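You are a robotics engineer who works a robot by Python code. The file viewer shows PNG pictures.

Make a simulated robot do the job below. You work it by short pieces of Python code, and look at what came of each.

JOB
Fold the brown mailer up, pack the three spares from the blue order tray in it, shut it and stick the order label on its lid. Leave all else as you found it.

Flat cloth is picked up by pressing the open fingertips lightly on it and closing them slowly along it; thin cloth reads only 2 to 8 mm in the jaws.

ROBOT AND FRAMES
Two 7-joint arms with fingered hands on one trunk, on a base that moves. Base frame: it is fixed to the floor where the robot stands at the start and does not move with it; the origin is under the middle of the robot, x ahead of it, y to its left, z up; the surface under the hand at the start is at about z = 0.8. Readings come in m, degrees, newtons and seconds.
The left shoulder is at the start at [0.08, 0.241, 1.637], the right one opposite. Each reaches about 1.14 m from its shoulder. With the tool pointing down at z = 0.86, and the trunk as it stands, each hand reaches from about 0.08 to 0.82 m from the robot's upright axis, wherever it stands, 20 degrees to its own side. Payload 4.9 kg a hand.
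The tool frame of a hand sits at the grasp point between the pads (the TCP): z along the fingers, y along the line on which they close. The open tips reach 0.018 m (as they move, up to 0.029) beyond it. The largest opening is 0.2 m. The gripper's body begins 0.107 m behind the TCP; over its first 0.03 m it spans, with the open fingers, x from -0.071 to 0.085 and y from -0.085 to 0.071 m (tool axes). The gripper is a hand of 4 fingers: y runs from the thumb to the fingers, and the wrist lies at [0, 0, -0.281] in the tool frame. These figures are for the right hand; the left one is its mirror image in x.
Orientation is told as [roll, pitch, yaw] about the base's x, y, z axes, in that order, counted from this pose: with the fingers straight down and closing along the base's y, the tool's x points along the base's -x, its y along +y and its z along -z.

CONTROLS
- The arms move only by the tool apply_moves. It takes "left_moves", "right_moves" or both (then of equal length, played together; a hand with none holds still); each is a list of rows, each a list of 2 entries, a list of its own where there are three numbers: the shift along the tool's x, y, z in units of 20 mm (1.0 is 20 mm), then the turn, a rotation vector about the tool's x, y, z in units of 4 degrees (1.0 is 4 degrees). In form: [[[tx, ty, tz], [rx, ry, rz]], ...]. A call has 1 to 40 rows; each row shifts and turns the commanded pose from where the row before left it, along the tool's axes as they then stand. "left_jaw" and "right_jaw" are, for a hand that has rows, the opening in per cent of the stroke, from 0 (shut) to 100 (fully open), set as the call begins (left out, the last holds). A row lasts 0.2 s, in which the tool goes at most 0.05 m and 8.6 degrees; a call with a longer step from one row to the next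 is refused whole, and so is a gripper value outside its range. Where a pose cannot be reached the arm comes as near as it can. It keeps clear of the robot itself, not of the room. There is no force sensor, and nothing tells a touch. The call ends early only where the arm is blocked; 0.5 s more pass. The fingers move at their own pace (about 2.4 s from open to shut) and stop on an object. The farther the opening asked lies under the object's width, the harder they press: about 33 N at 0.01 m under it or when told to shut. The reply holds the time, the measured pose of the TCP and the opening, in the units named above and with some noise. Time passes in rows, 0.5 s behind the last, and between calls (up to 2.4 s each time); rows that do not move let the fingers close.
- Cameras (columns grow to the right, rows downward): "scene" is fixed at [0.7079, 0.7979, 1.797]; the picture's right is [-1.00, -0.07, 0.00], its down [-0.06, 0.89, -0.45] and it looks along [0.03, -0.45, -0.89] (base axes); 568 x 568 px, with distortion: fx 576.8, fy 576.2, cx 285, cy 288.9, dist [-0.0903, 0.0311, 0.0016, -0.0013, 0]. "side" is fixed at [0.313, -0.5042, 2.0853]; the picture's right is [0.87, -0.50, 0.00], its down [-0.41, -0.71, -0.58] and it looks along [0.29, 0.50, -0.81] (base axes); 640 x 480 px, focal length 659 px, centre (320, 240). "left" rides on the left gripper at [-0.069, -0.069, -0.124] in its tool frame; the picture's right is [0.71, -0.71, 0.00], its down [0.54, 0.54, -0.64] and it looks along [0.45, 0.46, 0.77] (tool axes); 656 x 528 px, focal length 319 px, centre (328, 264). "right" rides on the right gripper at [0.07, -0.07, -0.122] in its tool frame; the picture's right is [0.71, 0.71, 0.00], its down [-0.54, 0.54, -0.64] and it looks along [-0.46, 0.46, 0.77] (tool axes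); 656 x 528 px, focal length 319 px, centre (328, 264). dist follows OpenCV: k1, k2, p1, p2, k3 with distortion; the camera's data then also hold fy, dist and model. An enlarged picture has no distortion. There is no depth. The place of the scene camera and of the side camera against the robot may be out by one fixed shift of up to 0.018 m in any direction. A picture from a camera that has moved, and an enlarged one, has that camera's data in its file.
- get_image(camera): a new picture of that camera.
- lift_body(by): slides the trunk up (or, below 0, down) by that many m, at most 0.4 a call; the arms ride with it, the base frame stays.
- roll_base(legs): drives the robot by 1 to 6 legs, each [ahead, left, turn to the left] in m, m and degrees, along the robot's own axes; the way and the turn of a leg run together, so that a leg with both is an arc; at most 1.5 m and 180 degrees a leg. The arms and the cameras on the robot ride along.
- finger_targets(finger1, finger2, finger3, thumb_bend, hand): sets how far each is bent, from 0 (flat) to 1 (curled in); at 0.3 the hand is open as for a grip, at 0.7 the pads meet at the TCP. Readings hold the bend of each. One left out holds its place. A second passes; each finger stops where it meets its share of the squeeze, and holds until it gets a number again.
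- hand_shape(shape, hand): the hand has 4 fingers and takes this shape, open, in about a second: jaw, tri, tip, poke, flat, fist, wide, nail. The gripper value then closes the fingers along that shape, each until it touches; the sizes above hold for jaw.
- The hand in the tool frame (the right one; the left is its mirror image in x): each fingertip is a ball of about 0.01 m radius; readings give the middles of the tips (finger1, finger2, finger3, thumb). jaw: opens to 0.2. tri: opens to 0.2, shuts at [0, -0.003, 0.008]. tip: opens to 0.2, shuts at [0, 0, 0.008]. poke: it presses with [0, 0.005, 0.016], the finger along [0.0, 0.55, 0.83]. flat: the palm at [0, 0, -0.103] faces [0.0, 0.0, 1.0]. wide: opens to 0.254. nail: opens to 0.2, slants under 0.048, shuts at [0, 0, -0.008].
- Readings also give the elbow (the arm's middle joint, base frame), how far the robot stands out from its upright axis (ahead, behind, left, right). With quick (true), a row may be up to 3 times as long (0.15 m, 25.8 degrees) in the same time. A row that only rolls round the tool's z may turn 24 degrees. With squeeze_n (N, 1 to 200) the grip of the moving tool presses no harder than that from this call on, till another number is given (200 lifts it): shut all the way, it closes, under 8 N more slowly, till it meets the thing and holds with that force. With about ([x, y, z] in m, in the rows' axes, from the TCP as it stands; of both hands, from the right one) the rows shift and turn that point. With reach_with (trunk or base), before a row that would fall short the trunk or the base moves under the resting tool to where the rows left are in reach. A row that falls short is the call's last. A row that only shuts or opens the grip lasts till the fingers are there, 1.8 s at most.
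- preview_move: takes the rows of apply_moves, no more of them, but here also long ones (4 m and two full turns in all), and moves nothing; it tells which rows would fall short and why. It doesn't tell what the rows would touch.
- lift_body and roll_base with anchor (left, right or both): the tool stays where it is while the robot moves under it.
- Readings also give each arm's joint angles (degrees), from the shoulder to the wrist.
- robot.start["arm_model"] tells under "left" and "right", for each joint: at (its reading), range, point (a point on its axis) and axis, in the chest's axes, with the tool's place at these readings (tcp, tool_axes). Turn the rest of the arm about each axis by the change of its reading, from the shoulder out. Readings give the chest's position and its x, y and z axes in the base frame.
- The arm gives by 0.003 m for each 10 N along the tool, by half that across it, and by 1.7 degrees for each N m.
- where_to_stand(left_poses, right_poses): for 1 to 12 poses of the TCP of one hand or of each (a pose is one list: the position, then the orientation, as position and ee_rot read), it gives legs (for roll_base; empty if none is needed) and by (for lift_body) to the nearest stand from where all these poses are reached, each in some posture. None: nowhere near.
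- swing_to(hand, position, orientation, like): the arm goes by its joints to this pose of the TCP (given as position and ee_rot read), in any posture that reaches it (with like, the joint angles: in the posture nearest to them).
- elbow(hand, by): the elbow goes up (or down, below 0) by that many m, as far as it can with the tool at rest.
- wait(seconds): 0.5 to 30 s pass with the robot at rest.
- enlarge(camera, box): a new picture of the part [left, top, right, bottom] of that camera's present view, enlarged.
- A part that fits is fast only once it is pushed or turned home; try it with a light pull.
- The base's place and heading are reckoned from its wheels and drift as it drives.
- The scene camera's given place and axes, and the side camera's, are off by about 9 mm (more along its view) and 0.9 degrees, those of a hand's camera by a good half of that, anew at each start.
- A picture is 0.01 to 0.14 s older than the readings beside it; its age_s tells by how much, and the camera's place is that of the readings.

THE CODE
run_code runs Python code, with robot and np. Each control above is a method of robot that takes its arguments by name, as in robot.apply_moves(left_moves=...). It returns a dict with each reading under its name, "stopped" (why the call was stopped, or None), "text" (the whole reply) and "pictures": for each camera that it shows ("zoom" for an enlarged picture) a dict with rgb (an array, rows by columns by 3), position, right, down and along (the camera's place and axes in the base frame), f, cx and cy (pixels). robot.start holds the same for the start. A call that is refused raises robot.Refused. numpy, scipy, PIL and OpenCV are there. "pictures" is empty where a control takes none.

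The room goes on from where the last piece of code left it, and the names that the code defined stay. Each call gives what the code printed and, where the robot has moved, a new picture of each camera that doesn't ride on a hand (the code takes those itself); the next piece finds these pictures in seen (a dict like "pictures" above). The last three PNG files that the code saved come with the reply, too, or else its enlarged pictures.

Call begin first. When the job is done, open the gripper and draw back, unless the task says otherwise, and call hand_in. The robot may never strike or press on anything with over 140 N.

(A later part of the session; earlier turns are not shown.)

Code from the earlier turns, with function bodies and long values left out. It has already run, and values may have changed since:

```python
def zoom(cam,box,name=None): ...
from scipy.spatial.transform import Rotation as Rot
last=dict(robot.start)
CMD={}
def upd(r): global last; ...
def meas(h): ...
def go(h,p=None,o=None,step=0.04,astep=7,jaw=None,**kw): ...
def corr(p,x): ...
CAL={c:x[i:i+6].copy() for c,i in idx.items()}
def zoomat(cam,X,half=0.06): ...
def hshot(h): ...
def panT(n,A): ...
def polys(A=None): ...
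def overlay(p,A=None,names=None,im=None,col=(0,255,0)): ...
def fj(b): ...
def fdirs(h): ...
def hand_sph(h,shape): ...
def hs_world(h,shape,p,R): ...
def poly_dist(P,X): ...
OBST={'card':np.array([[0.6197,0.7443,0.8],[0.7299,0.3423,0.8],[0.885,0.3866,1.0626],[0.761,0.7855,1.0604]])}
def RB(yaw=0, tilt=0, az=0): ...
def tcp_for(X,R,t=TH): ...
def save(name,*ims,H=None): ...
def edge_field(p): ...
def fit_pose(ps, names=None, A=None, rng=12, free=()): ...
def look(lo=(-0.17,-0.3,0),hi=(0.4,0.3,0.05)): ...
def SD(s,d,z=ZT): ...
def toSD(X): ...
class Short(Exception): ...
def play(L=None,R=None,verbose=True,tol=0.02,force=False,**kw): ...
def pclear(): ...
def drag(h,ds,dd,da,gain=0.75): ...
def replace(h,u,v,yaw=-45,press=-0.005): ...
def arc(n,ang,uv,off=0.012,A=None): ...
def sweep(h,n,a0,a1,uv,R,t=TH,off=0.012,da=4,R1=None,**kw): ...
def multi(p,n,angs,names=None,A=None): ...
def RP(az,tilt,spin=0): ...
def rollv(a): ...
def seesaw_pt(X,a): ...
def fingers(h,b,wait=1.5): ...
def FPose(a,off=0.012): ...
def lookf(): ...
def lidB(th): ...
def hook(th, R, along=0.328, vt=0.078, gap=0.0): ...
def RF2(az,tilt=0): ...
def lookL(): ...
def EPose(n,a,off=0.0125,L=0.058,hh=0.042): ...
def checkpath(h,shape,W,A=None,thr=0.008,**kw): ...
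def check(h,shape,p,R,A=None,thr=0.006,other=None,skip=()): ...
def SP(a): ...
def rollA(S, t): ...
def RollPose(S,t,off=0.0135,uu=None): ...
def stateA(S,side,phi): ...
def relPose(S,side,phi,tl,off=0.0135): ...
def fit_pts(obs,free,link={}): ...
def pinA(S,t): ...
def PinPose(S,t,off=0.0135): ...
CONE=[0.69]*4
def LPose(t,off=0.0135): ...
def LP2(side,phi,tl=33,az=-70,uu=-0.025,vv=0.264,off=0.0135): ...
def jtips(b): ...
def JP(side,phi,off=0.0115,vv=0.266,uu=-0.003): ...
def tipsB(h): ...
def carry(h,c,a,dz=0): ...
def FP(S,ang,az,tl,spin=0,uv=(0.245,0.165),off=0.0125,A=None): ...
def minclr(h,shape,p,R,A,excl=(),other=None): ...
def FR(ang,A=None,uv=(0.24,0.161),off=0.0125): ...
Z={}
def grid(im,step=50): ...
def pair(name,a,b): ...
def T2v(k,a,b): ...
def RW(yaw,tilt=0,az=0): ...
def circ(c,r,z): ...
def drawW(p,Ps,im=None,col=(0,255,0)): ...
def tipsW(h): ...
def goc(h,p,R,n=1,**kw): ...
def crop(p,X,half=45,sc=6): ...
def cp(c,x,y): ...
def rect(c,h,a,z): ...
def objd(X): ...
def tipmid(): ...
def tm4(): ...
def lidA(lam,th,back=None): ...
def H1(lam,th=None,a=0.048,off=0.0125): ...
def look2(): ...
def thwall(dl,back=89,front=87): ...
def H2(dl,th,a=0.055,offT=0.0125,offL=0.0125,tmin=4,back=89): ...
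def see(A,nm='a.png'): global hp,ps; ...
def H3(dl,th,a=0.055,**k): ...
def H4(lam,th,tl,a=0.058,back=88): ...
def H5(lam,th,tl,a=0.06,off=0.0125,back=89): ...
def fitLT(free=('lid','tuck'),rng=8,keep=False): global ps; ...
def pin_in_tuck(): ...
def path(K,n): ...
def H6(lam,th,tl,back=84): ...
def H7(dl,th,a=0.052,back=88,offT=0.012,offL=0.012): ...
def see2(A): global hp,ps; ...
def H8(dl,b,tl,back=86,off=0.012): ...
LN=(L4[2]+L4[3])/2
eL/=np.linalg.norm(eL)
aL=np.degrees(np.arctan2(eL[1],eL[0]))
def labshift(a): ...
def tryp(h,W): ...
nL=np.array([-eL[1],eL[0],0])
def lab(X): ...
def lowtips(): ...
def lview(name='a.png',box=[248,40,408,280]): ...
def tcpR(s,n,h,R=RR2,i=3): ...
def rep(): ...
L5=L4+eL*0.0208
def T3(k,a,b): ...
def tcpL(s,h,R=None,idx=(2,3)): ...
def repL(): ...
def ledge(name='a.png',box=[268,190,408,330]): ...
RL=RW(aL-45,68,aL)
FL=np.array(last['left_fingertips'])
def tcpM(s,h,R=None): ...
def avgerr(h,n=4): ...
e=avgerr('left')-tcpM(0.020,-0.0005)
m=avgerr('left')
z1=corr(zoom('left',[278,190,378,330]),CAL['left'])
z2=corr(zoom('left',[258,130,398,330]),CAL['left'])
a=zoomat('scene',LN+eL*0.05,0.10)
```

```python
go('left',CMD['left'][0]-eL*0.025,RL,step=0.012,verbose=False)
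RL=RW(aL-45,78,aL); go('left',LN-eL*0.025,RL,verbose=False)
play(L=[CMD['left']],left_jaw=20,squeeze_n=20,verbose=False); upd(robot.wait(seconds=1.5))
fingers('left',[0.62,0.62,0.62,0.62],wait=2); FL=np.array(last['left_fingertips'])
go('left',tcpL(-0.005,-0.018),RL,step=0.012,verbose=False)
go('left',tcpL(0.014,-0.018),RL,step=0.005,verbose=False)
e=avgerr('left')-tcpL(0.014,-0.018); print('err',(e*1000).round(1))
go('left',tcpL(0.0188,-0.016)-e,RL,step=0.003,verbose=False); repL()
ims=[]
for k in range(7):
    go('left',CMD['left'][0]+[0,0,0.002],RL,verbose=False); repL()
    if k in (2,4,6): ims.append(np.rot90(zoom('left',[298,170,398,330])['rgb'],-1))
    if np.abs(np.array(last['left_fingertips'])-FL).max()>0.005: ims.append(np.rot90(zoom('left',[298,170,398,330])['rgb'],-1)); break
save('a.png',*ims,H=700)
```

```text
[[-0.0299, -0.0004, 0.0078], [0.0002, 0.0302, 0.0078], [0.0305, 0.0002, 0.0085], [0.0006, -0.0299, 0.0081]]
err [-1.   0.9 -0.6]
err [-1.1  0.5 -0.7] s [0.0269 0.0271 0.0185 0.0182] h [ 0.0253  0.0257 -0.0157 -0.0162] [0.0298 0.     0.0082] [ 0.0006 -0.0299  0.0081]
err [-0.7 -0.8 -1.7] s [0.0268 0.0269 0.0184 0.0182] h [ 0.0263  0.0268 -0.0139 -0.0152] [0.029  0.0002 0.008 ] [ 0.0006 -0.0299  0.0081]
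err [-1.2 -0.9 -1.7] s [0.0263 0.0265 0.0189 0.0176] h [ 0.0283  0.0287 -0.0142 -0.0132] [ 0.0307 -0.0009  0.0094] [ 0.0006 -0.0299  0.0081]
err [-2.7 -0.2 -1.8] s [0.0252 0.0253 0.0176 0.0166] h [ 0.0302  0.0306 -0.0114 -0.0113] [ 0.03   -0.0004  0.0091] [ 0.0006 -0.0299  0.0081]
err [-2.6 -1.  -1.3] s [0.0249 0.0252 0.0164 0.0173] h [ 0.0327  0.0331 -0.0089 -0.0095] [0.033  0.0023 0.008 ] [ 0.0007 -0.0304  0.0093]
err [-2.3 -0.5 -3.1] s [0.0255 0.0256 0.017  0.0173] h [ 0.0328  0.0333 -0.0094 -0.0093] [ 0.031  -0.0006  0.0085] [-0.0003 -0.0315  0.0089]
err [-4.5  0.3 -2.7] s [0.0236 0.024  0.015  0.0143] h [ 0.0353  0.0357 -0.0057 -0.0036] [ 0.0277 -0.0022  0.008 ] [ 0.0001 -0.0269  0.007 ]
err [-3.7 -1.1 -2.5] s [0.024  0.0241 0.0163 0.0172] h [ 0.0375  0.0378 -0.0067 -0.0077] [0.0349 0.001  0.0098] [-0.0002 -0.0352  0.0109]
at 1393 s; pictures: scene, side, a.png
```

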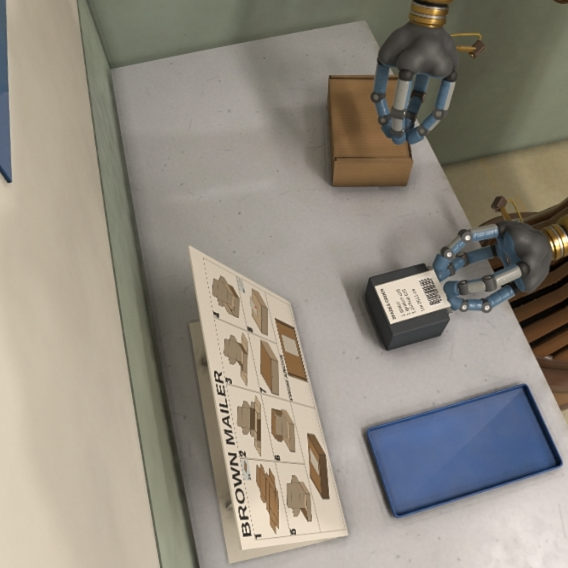

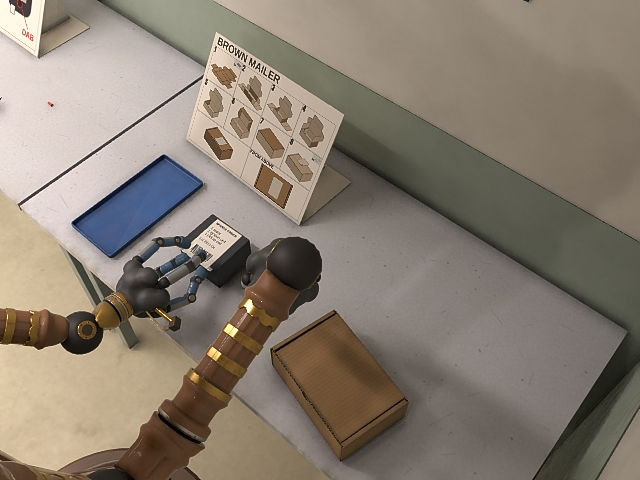

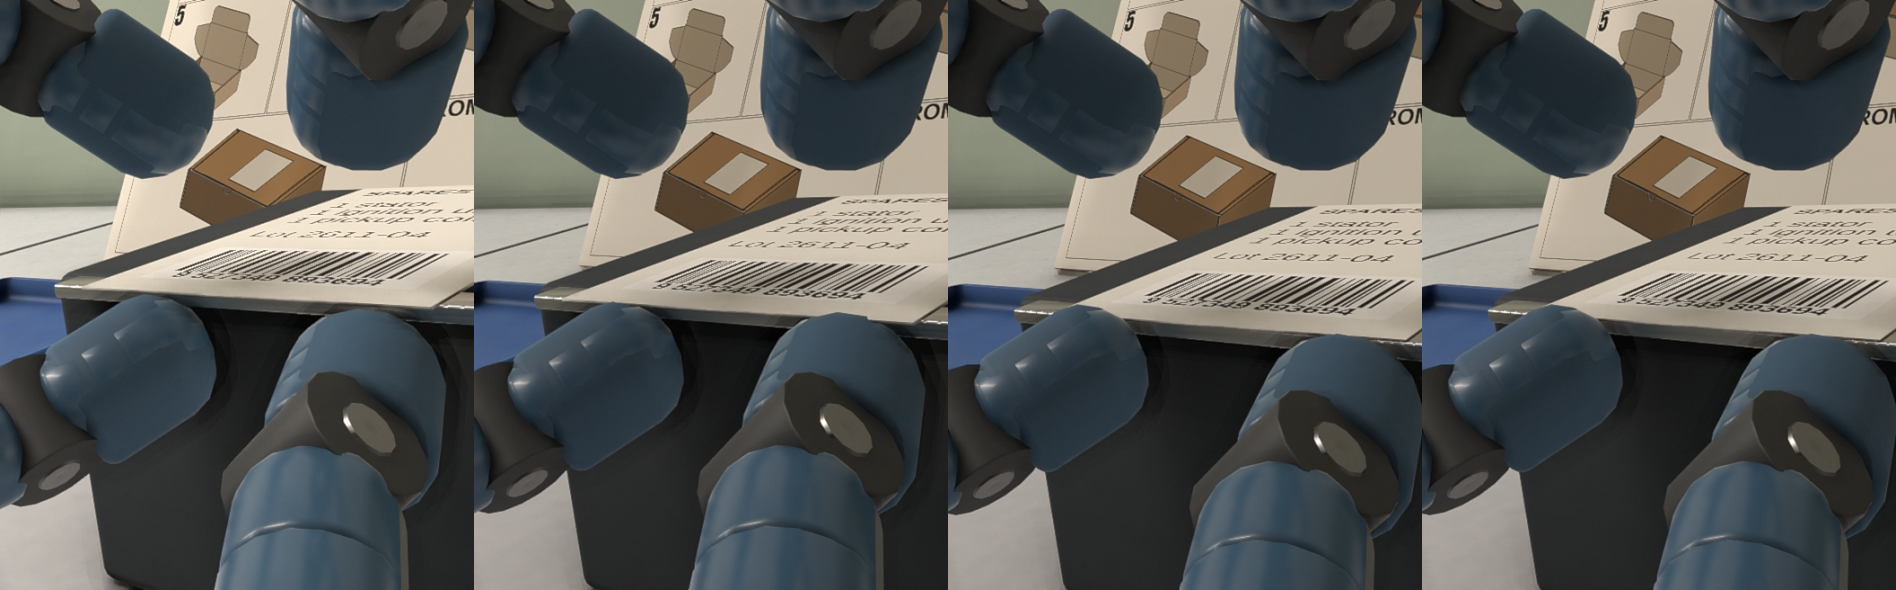

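```python
a=zoomat('scene',[0.51,0.34,0.87],0.11); b=zoomat('side',[0.51,0.34,0.87],0.11)
save('a.png',drawW(a,[L5,OBST['pr_top']]),drawW(b,[L5,OBST['pr_top']]),H=700)
z=zoom('left',[318,150,398,330]); save('b.png',np.rot90(z['rgb'],-1),np.rot90(zoom('left',[338,190,378,250])['rgb'],-1),H=800)
```

```text
at 1393 s; pictures: a.png, b.png
```

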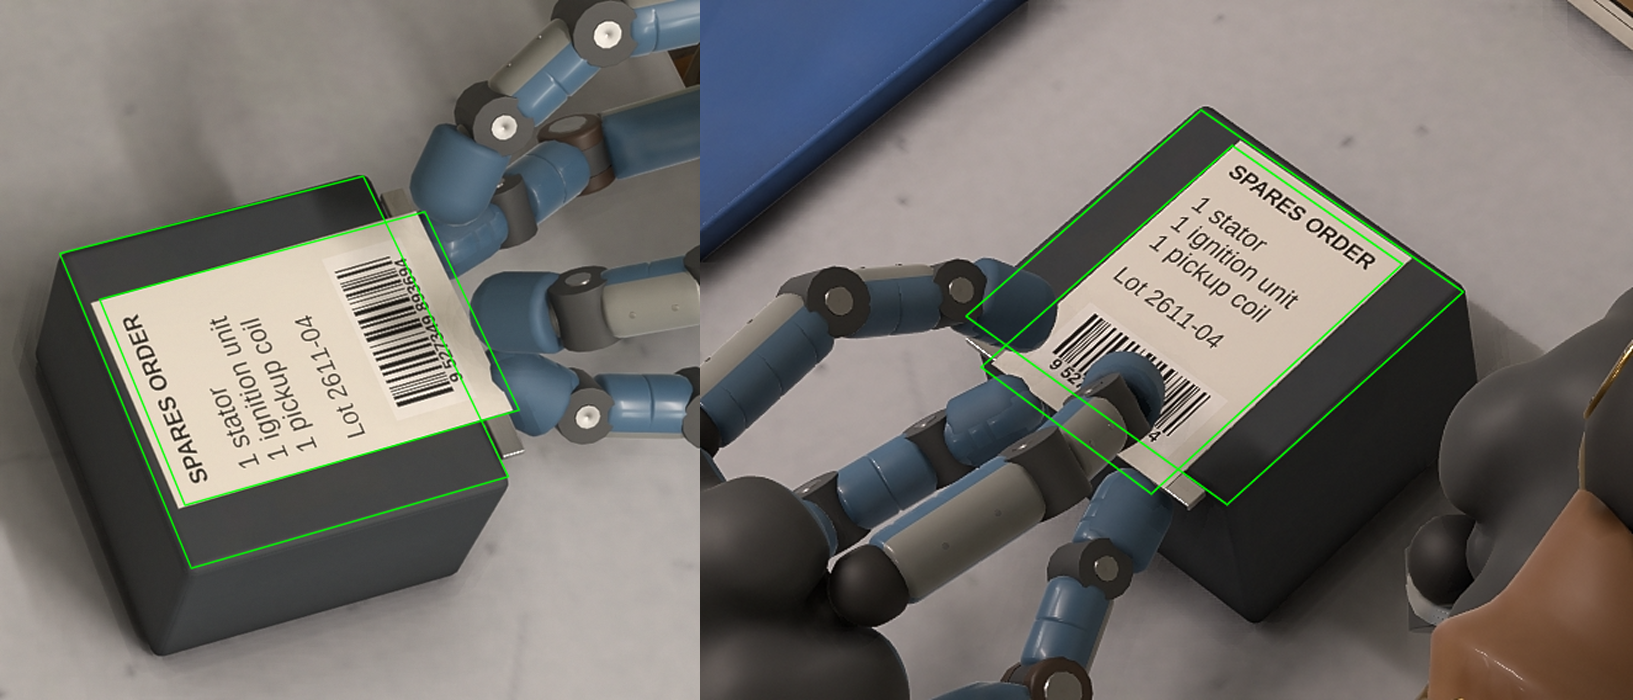

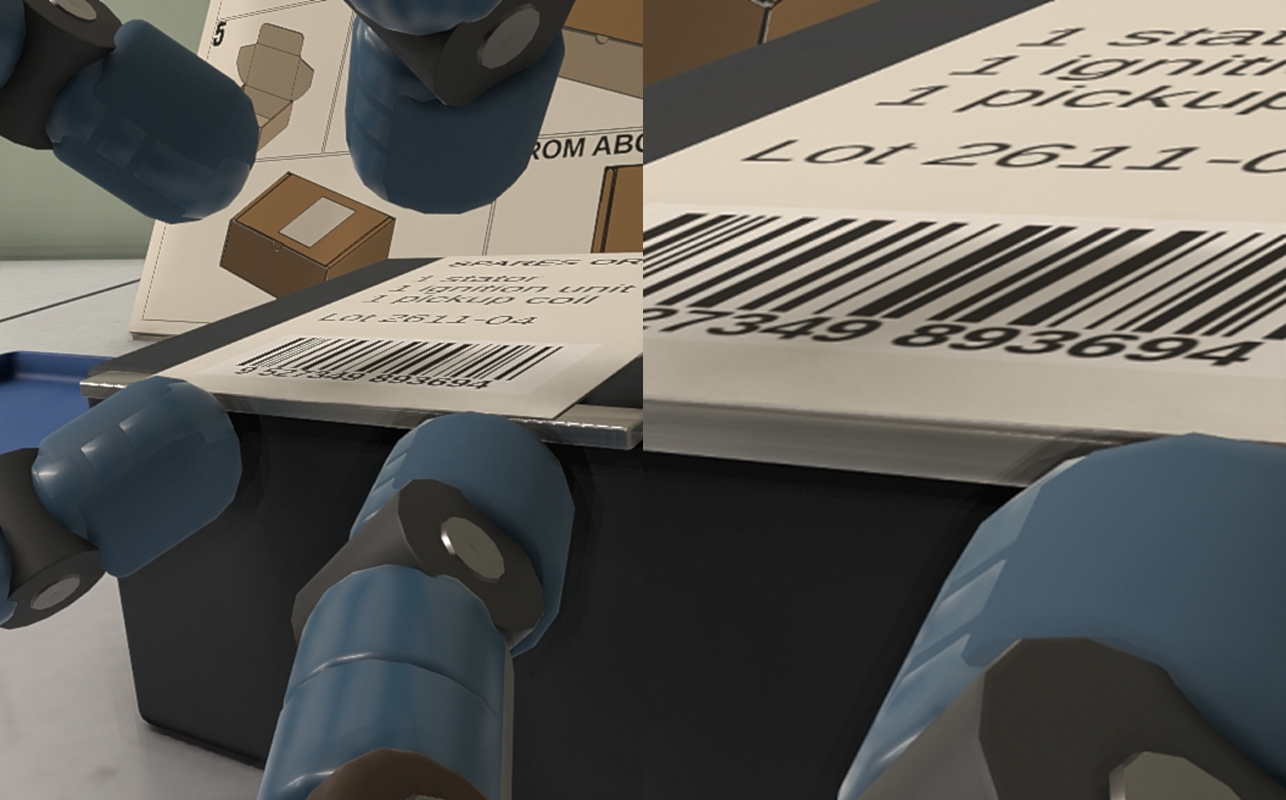

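```python
go('left',CMD['left'][0]-eL*0.002-[0,0,0.008],RL,verbose=False,step=0.002); go('left',CMD['left'][0]-eL*0.05,RL,verbose=False,step=0.012); repL()
a=zoomat('scene',[0.51,0.34,0.87],0.11); b=zoomat('side',[0.51,0.34,0.87],0.11); Z['lab5']=[a,b]
save('a.png',drawW(a,[L5,OBST['pr_top']]),drawW(b,[L5,OBST['pr_top']]),H=700)
a0=Z['lab3'][0]['rgb'].astype(float).mean(2); a1=a['rgb'].astype(float).mean(2)
b0=Z['lab3'][1]['rgb'].astype(float).mean(2); b1=b['rgb'].astype(float).mean(2)
save('b.png',np.dstack([a0,a1,a1]).astype(np.uint8),np.dstack([b0,b1,b1]).astype(np.uint8),H=800)
# nail shape of the right hand, seen from its own camera and the scene camera
upd(robot.hand_shape(shape='nail',hand='right')); play(R=[CMD['right']],right_jaw=15,verbose=False); upd(robot.wait(seconds=2)); print(last['right_fingertips'],last['right_width'])
z=zoom('right',[228,164,428,364]); s=zoomat('scene',CMD['right'][0],0.06)
save('c.png',z['rgb'],s['rgb'],H=700)
```

```text
err [-1.5 -1.6 -1.4] s [-0.0264 -0.0261 -0.0343 -0.0349] h [ 0.0307  0.031  -0.0108 -0.01  ] [ 0.0297 -0.0006  0.0085] [ 0.0004 -0.0289  0.0079]
[[0.1445, -0.0003, -0.011], [-0.0001, 0.0241, -0.0079], [-0.1452, -0.0001, -0.0121], [0.0005, -0.025, -0.0078]] 0.0299
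at 1402 s; pictures: scene, side, a.png, b.png, c.png
```

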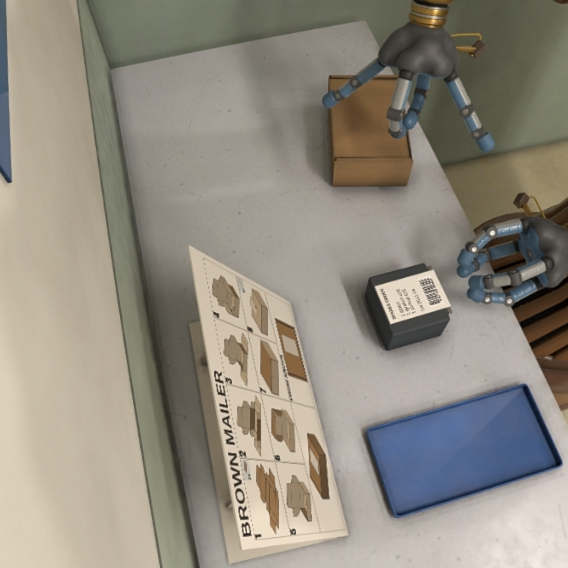

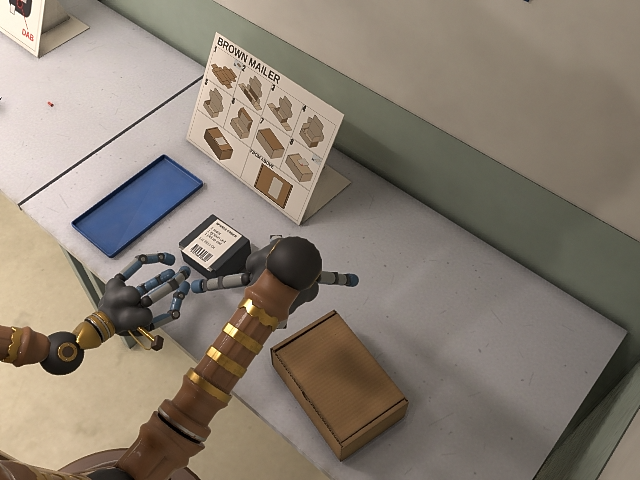

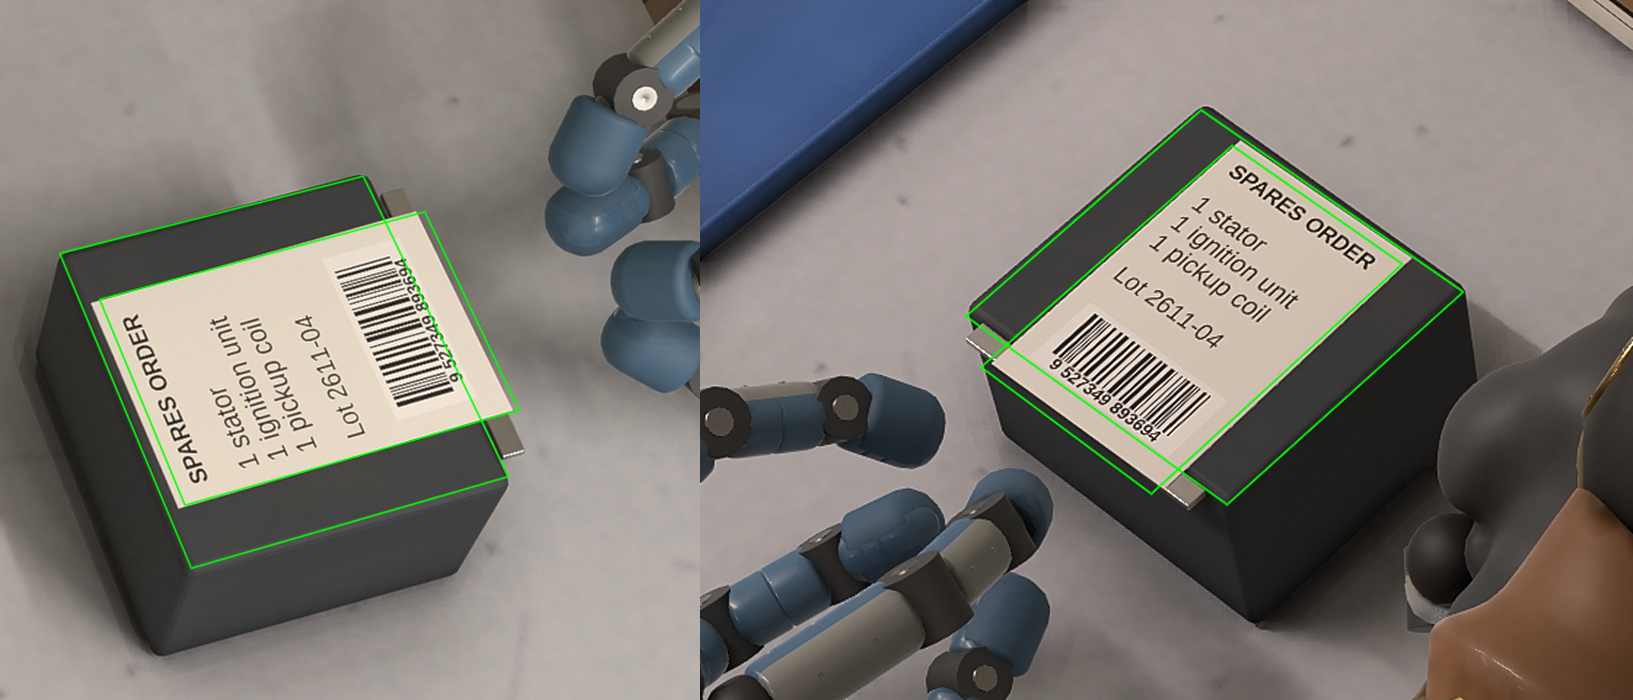

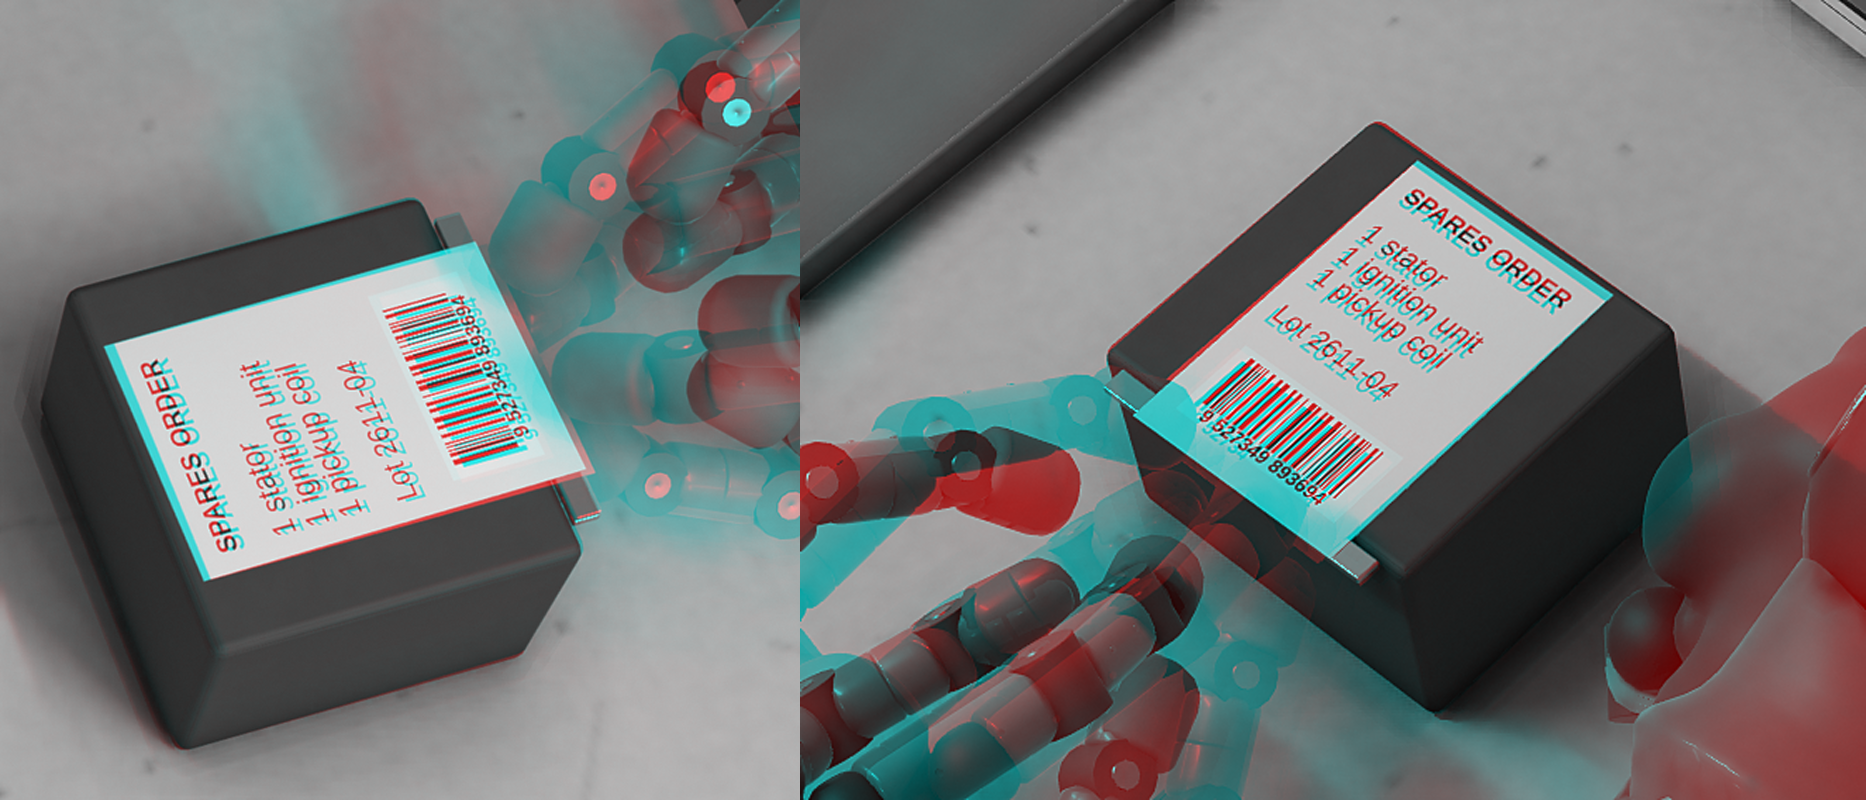

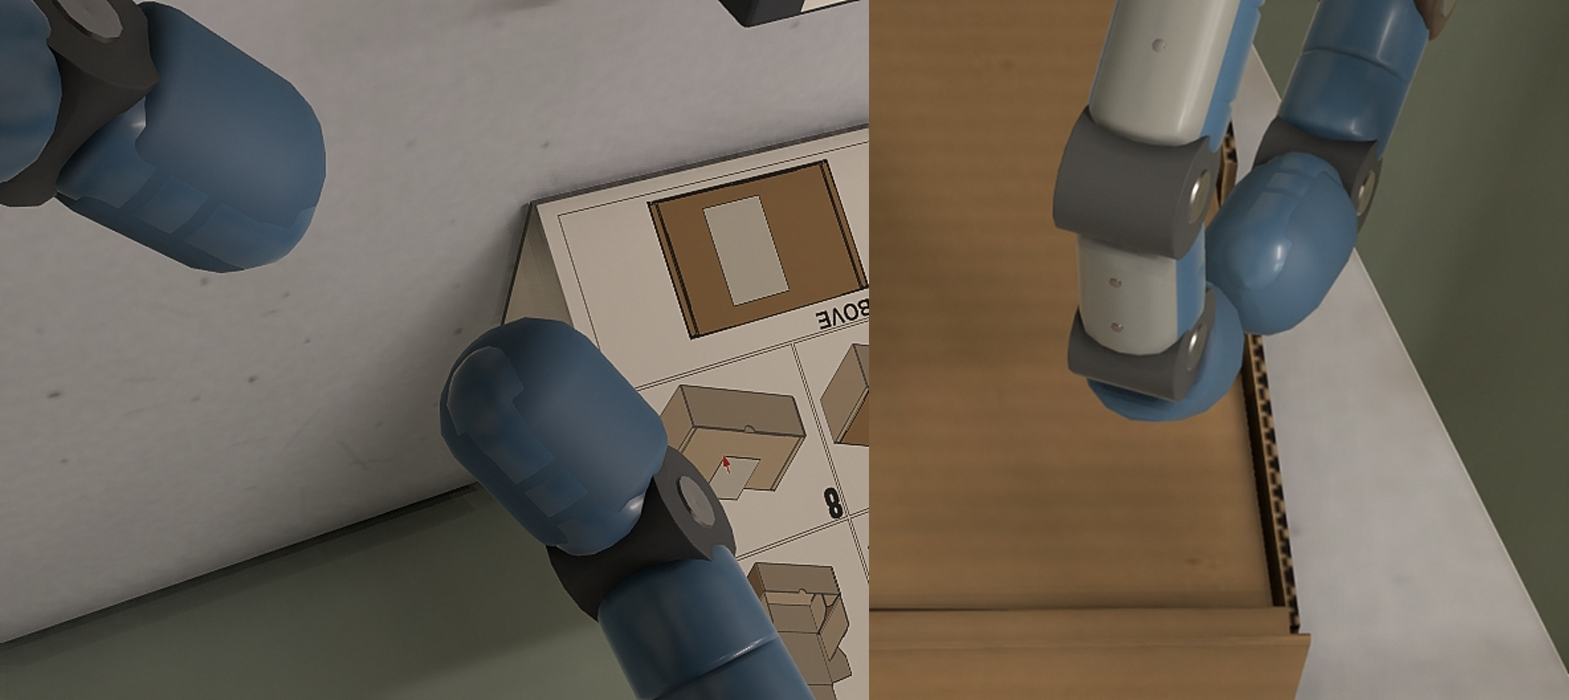

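```python
upd(robot.hand_shape(shape='jaw',hand='right')); play(R=[CMD['right']],right_jaw=0,squeeze_n=20,verbose=False); upd(robot.wait(seconds=1.5)); F=np.array(last['right_fingertips']); print(F)
play(L=[CMD['left']],left_jaw=0,squeeze_n=20,verbose=False); upd(robot.wait(seconds=1))
RL=RW(aL-45,68,aL)
go('left',tcpM(-0.02,-0.030),RL,step=0.015,verbose=False)
print(check('left',CONE,tcpM(0.018,-0.030),RL,thr=0.012))
go('left',tcpM(0.012,-0.030),RL,step=0.008,verbose=False); repL()
go('left',tcpM(0.018,-0.030),RL,step=0.003,verbose=False); repL()
RRl=RW(aL-45,20,aL+90)
def tcpR(s,n,h,R,idx=(2,3)): return LN+eL*s+nL*n+np.array([0,0,h])-R@F[list(idx)].mean(0)
W=[(tcpR(0.10,-0.06,0.09,RRl),RRl),(tcpR(0.105,0,0.03,RRl),RRl)]
checkpath('right',CONE,W+[(tcpR(0.07,0,0.03,RRl),RRl)],other=('left',CONE,*CMD['left']),thr=0.012)
for p,R in W: go('right',p,R,verbose=False)
def rep():
    T=lab(tipsW('right')); Fq=np.array(last['right_fingertips']); p,R=meas('right')
    print('err',np.round(lab(p+LN-CMD['right'][0])[0]*1000,1),'rot',np.round(Rot.from_matrix(R@CMD['right'][1].T).as_rotvec(degrees=True),1),'tips',T[2:].mean(0).round(4),'dF',((Fq-F)[2:]*1000).round(1).tolist())
rep()
go('right',tcpR(0.105,0,0.013,RRl),RRl,step=0.005,verbose=False); rep()
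for k in range(5):
    go('right',CMD['right'][0]-[0,0,0.002],RRl,verbose=False); rep()
r=hshot('right'); a=zoomat('scene',[0.51,0.34,0.87],0.11)
save('a.png',drawW(a,[L5,OBST['pr_top']]),r['rgb'],H=700)
```

```text
[[ 0.0113  0.      0.01  ]
 [-0.0007  0.0122  0.0097]
 [-0.0136  0.0012  0.0103]
 [-0.0004 -0.0094  0.0102]]
pr_top/f0.1:12 pr_top/f0.2:-3 pr_top/f0.tip:-1 pr_top/f1.1:11 pr_top/f1.2:-3 pr_top/f1.tip:-1 pr3/f0.1:12 pr3/f0.2:-6 pr3/f0.tip:-11 pr3/f1.1:11 pr3/f1.2:-7 pr3/f1.tip:-11 pr3/f2.2:4 pr3/f2.tip:-4 pr3/f3.2:4 pr3/f3.tip:-4 label/f0.1:-17 label/f0.2:-23 label/f0.tip:-2 label/f1.1:-17 label/f1.2:-23 label/f1.tip:-2
err [-1.3 -2.7 -0.6] s [0.0143 0.0138 0.0074 0.0075] h [-0.0235 -0.0254 -0.0379 -0.0358] [ 0.0106 -0.0002  0.009 ] [ 0.     -0.0081  0.0083]
err [-2.8 -1.4 -1.5] s [0.0194 0.0195 0.0126 0.0125] h [-0.0244 -0.0255 -0.0384 -0.0367] [0.0112 0.0009 0.0089] [ 0.     -0.0081  0.0083]
leg 0 {}
leg 1 {'pr_top/f3.tip': 11, 'pr_top/f2.tip': 11, 'label/f3.tip': 9, 'label/f2.tip': 9}
leg 2 {'pr_top/f3.tip': 11, 'pr_top/f2.tip': 11, 'label/f2.tip': 9, 'label/f3.tip': 9}
err [0.2 1.2 2.6] rot [-0.1  0.1  0.2] tips [0.1051 0.0028 0.0348] dF [[2.9, 0.4, -1.9], [0.4, 2.7, -1.0]]
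err [ 0.4 -0.   2.4] rot [-0.   0.   0.2] tips [0.1054 0.0016 0.0176] dF [[2.9, 0.4, -1.9], [0.4, 2.7, -1.0]]
err [1.5 0.2 1. ] rot [-0.   0.   0.2] tips [0.1064 0.0018 0.0142] dF [[2.9, 0.4, -1.9], [0.4, 2.7, -1.0]]
err [-1.4  0.3  2. ] rot [-0.  -0.2  0.2] tips [0.1036 0.002  0.0132] dF [[2.9, 0.4, -1.9], [0.4, 2.7, -1.0]]
err [ 1.  -0.2  3.2] rot [-0.1 -0.1  0.3] tips [0.1057 0.001  0.0122] dF [[2.6, -0.5, -1.7], [0.4, 2.7, -1.0]]
err [ 1.1 -0.3  5. ] rot [-0.1 -0.1  0.3] tips [0.1056 0.0008 0.0128] dF [[2.6, -0.5, -1.7], [0.8, 2.5, -2.6]]
err [ 1.2 -0.3  6.8] rot [-0.1 -0.1  0.3] tips [0.1056 0.0008 0.0125] dF [[2.6, -0.5, -1.7], [0.8, 2.5, -2.6]]
at 1422 s; pictures: scene, side, a.png
```

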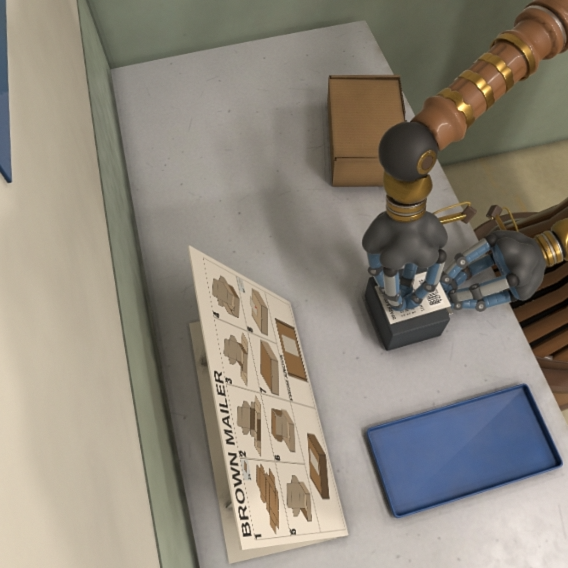

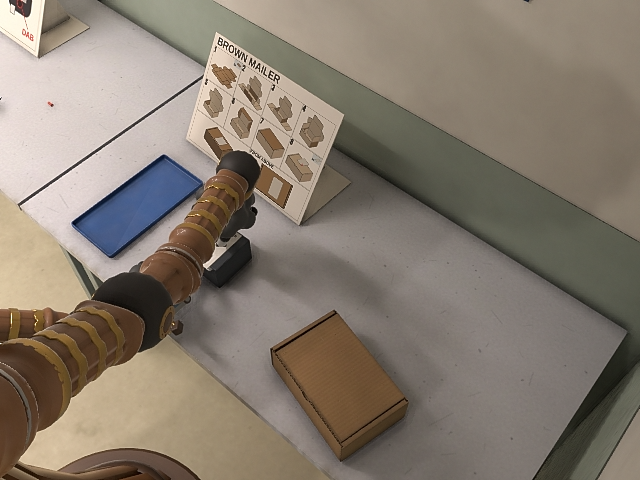

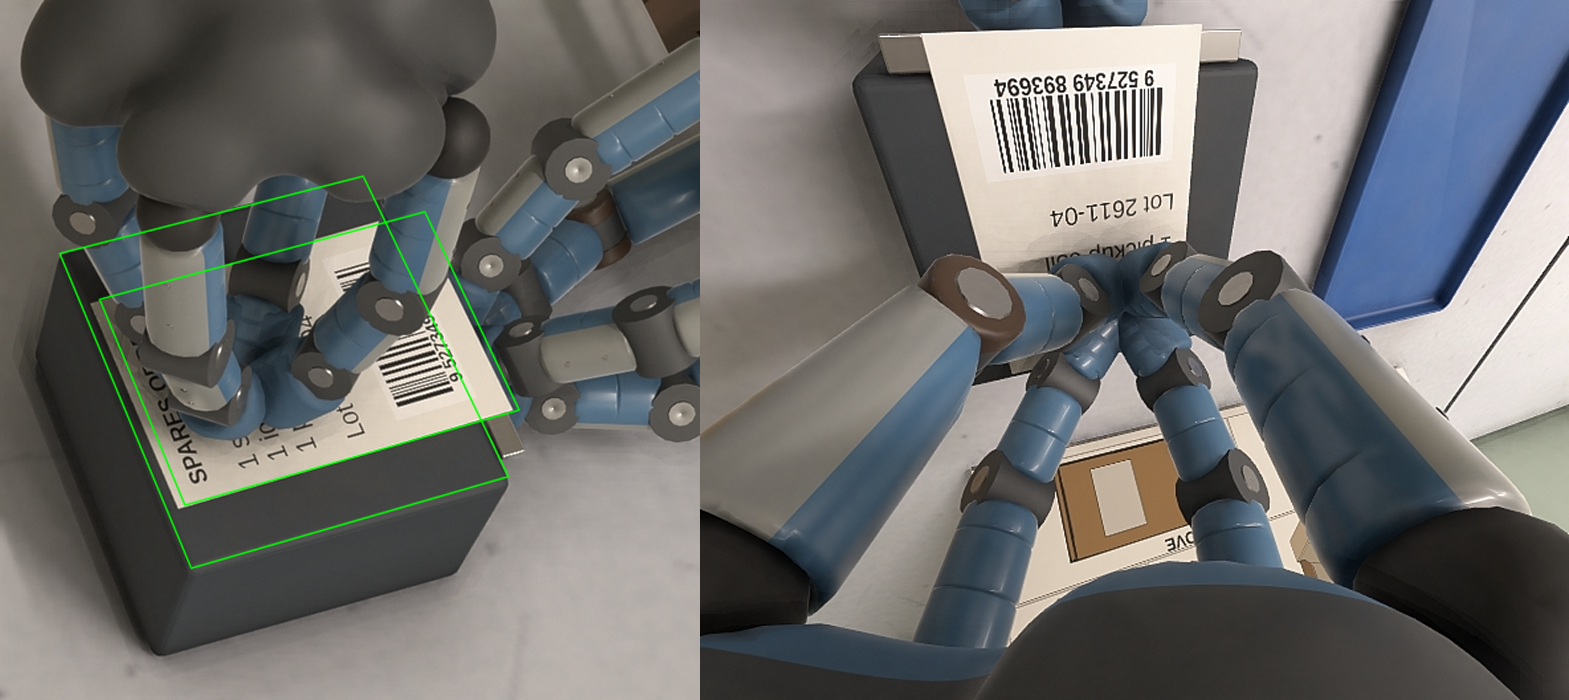

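```python
for k in range(6):
    go('right',CMD['right'][0]-eL*0.002,RRl,verbose=False); rep()
r=hshot('right'); a=zoomat('scene',[0.51,0.34,0.87],0.11)
save('a.png',drawW(a,[L5,OBST['pr_top']]),r['rgb'],H=700); repL()
```

```text
err [ 3.1 -0.5  6.8] rot [ 0.  -0.1  0.2] tips [0.1056 0.0006 0.0125] dF [[2.6, -0.5, -1.7], [0.8, 2.5, -2.6]]
err [ 4.5 -0.6  6.8] rot [ 0.1 -0.2  0.1] tips [0.105  0.0005 0.0126] dF [[2.6, -0.5, -1.7], [0.8, 2.5, -2.6]]
err [ 3.5 -0.5  6.6] rot [ 0.2 -0.4  0.1] tips [0.102  0.0013 0.0122] dF [[3.8, 0.3, -1.0], [0.8, 2.5, -2.6]]
err [4.4 1.  6.8] rot [ 0.2 -0.4  0.1] tips [0.1008 0.0028 0.0124] dF [[3.8, 0.3, -1.0], [0.8, 2.5, -2.6]]
err [3.9 0.1 6.3] rot [ 0.2 -0.4  0.1] tips [0.0983 0.002  0.0119] dF [[3.8, 0.3, -1.0], [0.8, 2.5, -2.6]]
err [3.9 0.5 7.4] rot [ 0.3 -0.5  0.1] tips [0.0964 0.0024 0.013 ] dF [[3.8, 0.3, -1.0], [0.8, 2.5, -2.6]]
err [-2.7 -1.6 -1.8] s [0.0194 0.0188 0.0121 0.0126] h [-0.0247 -0.0262 -0.0385 -0.037 ] [0.0103 0.0001 0.0084] [ 0.     -0.0081  0.0083]
at 1425 s; pictures: scene, side, a.png
```

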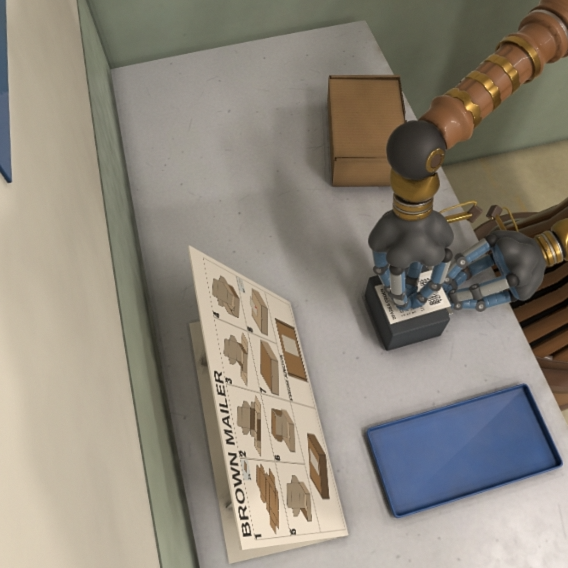

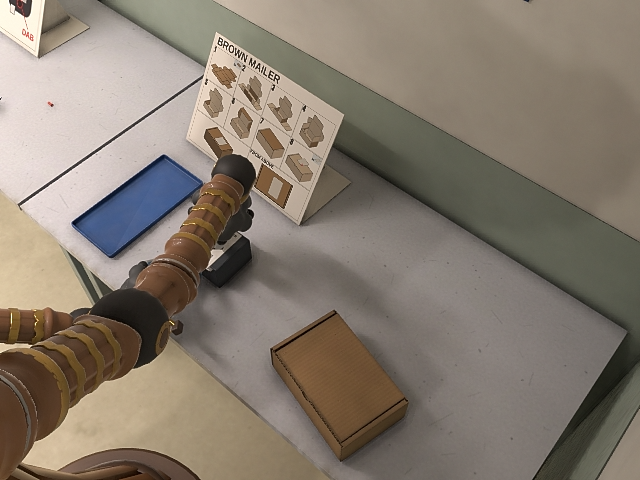

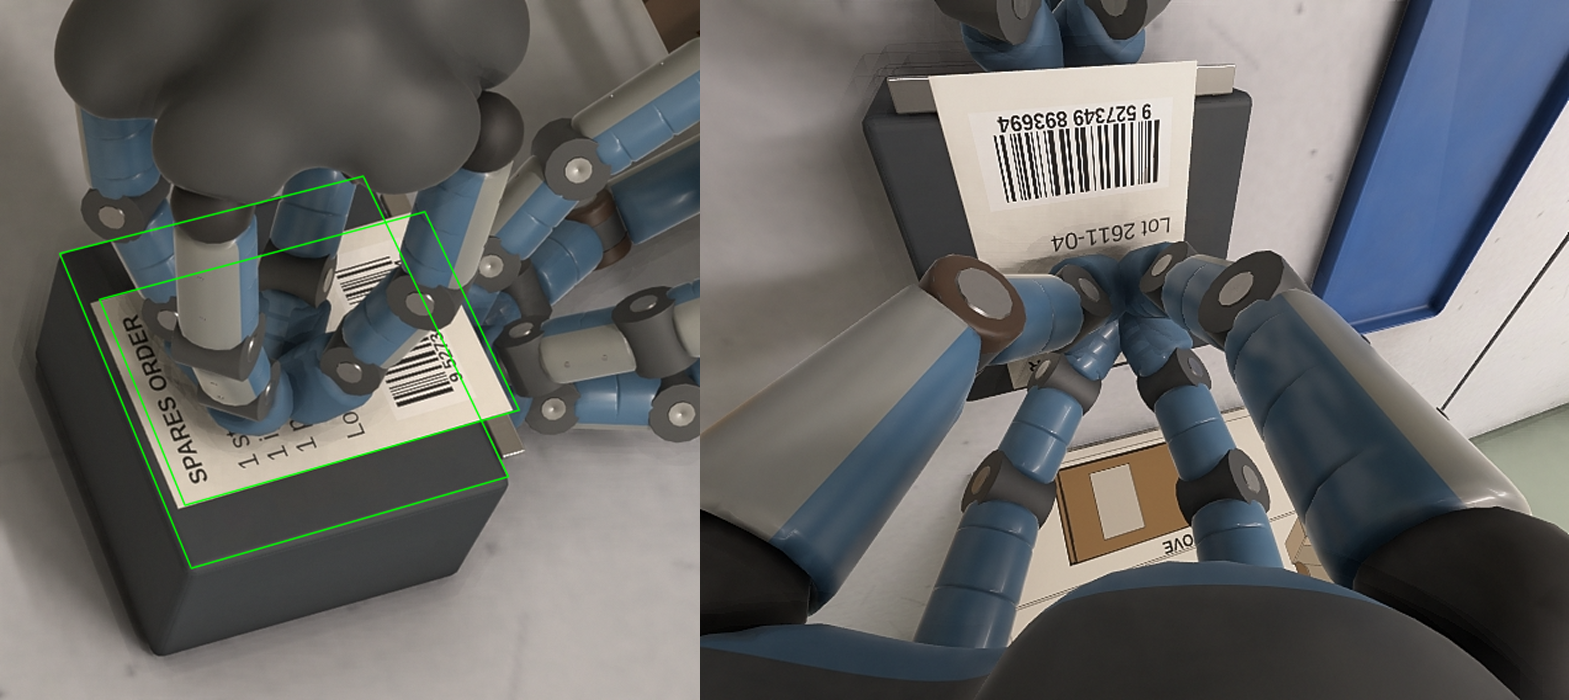

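```python
go('right',CMD['right'][0]+eL*0.003+[0,0,0.025],RRl,verbose=False,step=0.008)
RR2=RW(aL-45,27,aL+55)
play(R=[CMD['right']],right_jaw=6,verbose=False); upd(robot.wait(seconds=2)); F=np.array(last['right_fingertips'])
def avgtip(h,idx,n=6):
    T=[]
    for i in range(n): upd(robot.wait(seconds=0.5)); T.append(lab(tipsW(h))[list(idx)].mean(0))
    return np.mean(T,0).round(4)
def rep3():
    t=avgtip('right',(3,)); p,R=meas('right'); print('err',np.round(lab(p+LN-CMD['right'][0])[0]*1000,1),'thumb',t,'dF',((np.array(last['right_fingertips'])-F)[3]*1000).round(1))
    return t
go('right',tcpR(0.1435,0,0.025,RR2,(3,)),RR2,step=0.02,verbose=False); t=rep3(); print(lab(tipsW('right')))
go('right',CMD['right'][0]+eL*(0.1435-t[0])-nL*t[1]-[0,0,t[2]-0.011],RR2,step=0.004,verbose=False); rep3()
for k in range(3):
    go('right',CMD['right'][0]-[0,0,0.0028],RR2,verbose=False); rep3()
for k in range(7):
    go('right',CMD['right'][0]-eL*0.003,RR2,verbose=False); rep3()
r=hshot('right'); a=zoomat('scene',[0.51,0.34,0.87],0.11)
save('a.png',drawW(a,[L5,OBST['pr_top']]),r['rgb'],H=700)
```

```text
err [-1.2 -0.9  3.3] thumb [ 0.1423 -0.001   0.0284] dF [0. 0. 0.]
[[ 0.1414  0.0202  0.0369]
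 [ 0.1637  0.0186  0.0425]
 [ 0.1653 -0.002   0.0345]
 [ 0.1423 -0.001   0.0284]]
err [-1.3 -0.6  1.7] thumb [0.144  0.0007 0.0094] dF [-0.7  1.9  0.5]
err [ 0.9 -0.7  5.1] thumb [0.1458 0.0016 0.0095] dF [-0.4  0.6  0.2]
err [0.2 0.2 5.8] thumb [0.1457 0.002  0.0088] dF [ 0.4  1.3 -0.8]
err [1.3 1.4 9. ] thumb [0.1475 0.003  0.0083] dF [-0.7  1.8  0.6]
err [ 2.9 -0.6  8.1] thumb [0.1454 0.0016 0.0087] dF [-0.3  1.9  0.2]
err [ 5.5 -0.8  8. ] thumb [0.1453 0.0008 0.0083] dF [ 0.3  1.3 -0.9]
err [ 6.6 -0.4  8.9] thumb [0.1446 0.0013 0.0101] dF [-0.9  2.9 -1.1]
err [ 3.2 -1.   9.3] thumb [0.1374 0.0007 0.0095] dF [-0.9  2.  -0.8]
err [4.7 0.6 9.3] thumb [0.136  0.0031 0.0101] dF [ 0.1  2.7 -0.5]
err [3.8 0.4 8.5] thumb [0.1324 0.0021 0.0092] dF [-0.9  2.2 -0.6]
err [1.6 1.3 9.1] thumb [0.127  0.0026 0.0096] dF [-0.3  1.4 -1. ]
at 1473 s; pictures: scene, side, a.png
```

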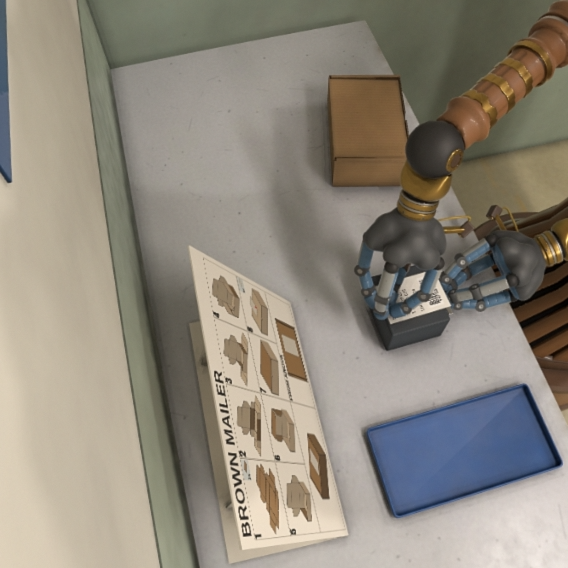

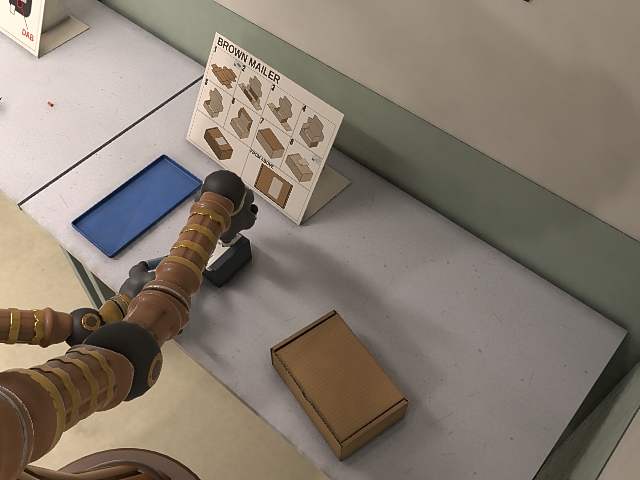

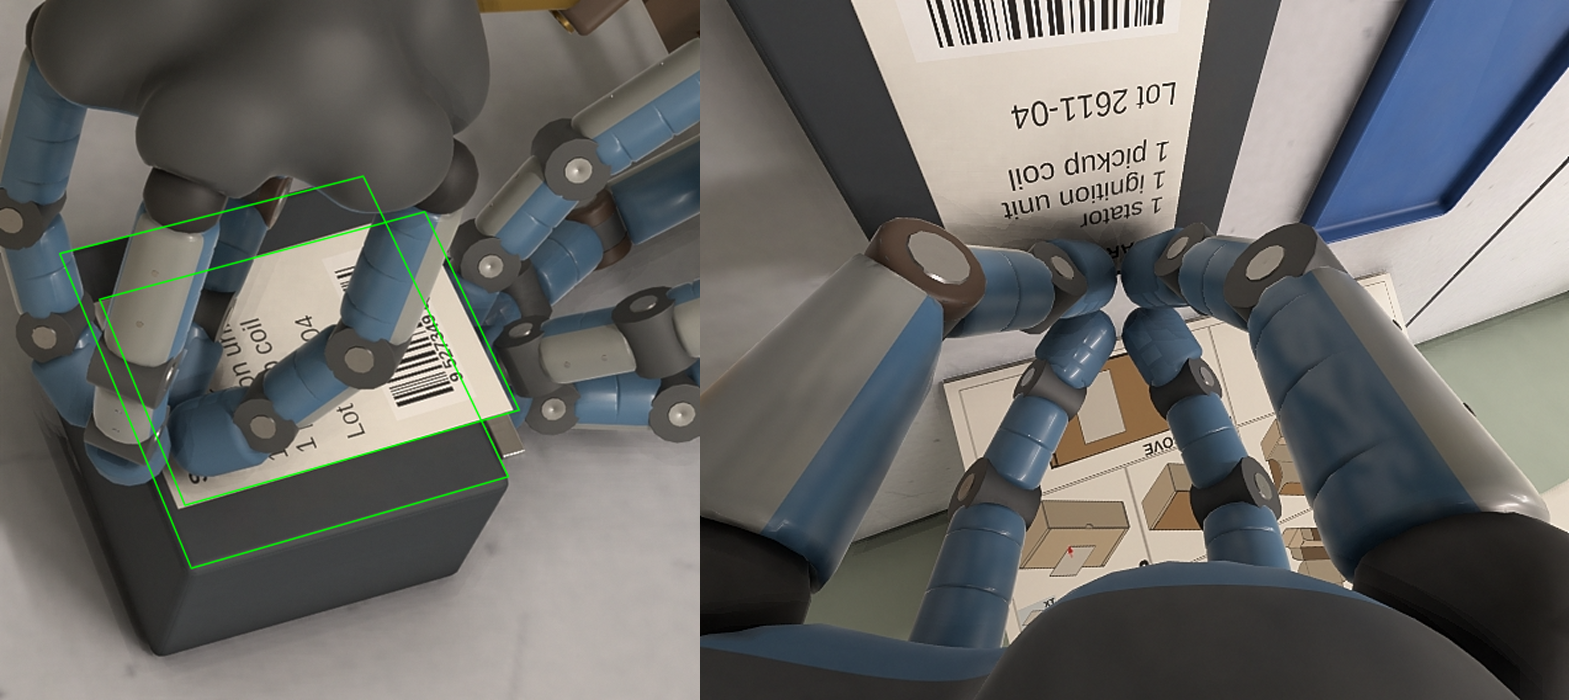

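```python
go('right',CMD['right'][0]+[0,0,0.0035],RR2,verbose=False); rep3()
go('left',tcpM(-0.07,-0.02),RL,step=0.02,verbose=False)
RL=RW(aL-45,88,aL); go('left',tcpM(-0.075,0.0),RL,verbose=False); play(L=[CMD['left']],left_jaw=35,verbose=False)
print(check('right',[0.675]*4,CMD['right'][0]-eL*0.10,RR2,thr=0.015,other=('left',[0.56]*4,*CMD['left'])))
ims=[]
for k in range(9):
    go('right',CMD['right'][0]-eL*0.0105,RR2,verbose=False,step=0.004); t=rep3()
r=hshot('right'); a=zoomat('scene',[0.51,0.34,0.87],0.11)
save('a.png',drawW(a,[L5,OBST['pr_top']]),np.rot90(zoom('left',[288,90,368,210])['rgb'],-1),H=700)
```

```text
err [1.1 0.  6.9] thumb [0.1259 0.0018 0.0106] dF [ 0.2  1.9 -0.1]
pr_top/f0.2:3 pr_top/f0.tip:-6 pr_top/f1.2:5 pr_top/f1.tip:-3 pr_top/f2.1:13 pr_top/f2.2:-7 pr_top/f2.tip:-12 pr_top/f3.2:-6 pr_top/f3.tip:-13 pr3/f0.2:3 pr3/f0.tip:-6 pr3/f1.2:9 pr3/f1.tip:0 pr3/f2.2:-0 pr3/f2.tip:-6 pr3/f3.2:-6 pr3/f3.tip:-13 label/f0.2:-5 label/f0.tip:-12 label/f1.2:3 label/f1.tip:-6 label/f2.1:10 label/f2.2:-9 label/f2.tip:-14 label/f3.1:-5 label/f3.2:-18 label/f3.tip:-21
err [ 1.6 -1.1  8.1] thumb [0.116  0.0015 0.0122] dF [ 0.2  2.1 -0.3]
err [ 0.9 -0.9  7.7] thumb [0.1054 0.0022 0.0112] dF [-0.2  1.8  0.5]
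err [2.4 1.1 6.4] thumb [0.0953 0.0031 0.0099] dF [ 0.3  1.4 -0.2]
err [3.1 0.3 6.6] thumb [0.0855 0.0023 0.0109] dF [ 0.4  1.6 -0.9]
err [3.1 0.1 6.8] thumb [0.0758 0.0022 0.0102] dF [ 0.1  1.7 -0.4]
err [3.9 1.  6.9] thumb [0.0663 0.002  0.0109] dF [-0.8  2.4 -1.2]
err [2.7 0.9 7.3] thumb [0.0544 0.0026 0.0116] dF [-0.2  2.6 -0.6]
err [2.1 0.5 7.6] thumb [0.0436 0.0024 0.0117] dF [-0.6  2.8 -0.7]
err [ 1.3 -1.   7. ] thumb [0.0321 0.0005 0.0106] dF [-0.6  1.7 -0.2]
at 1517 s; pictures: scene, side, a.png
```

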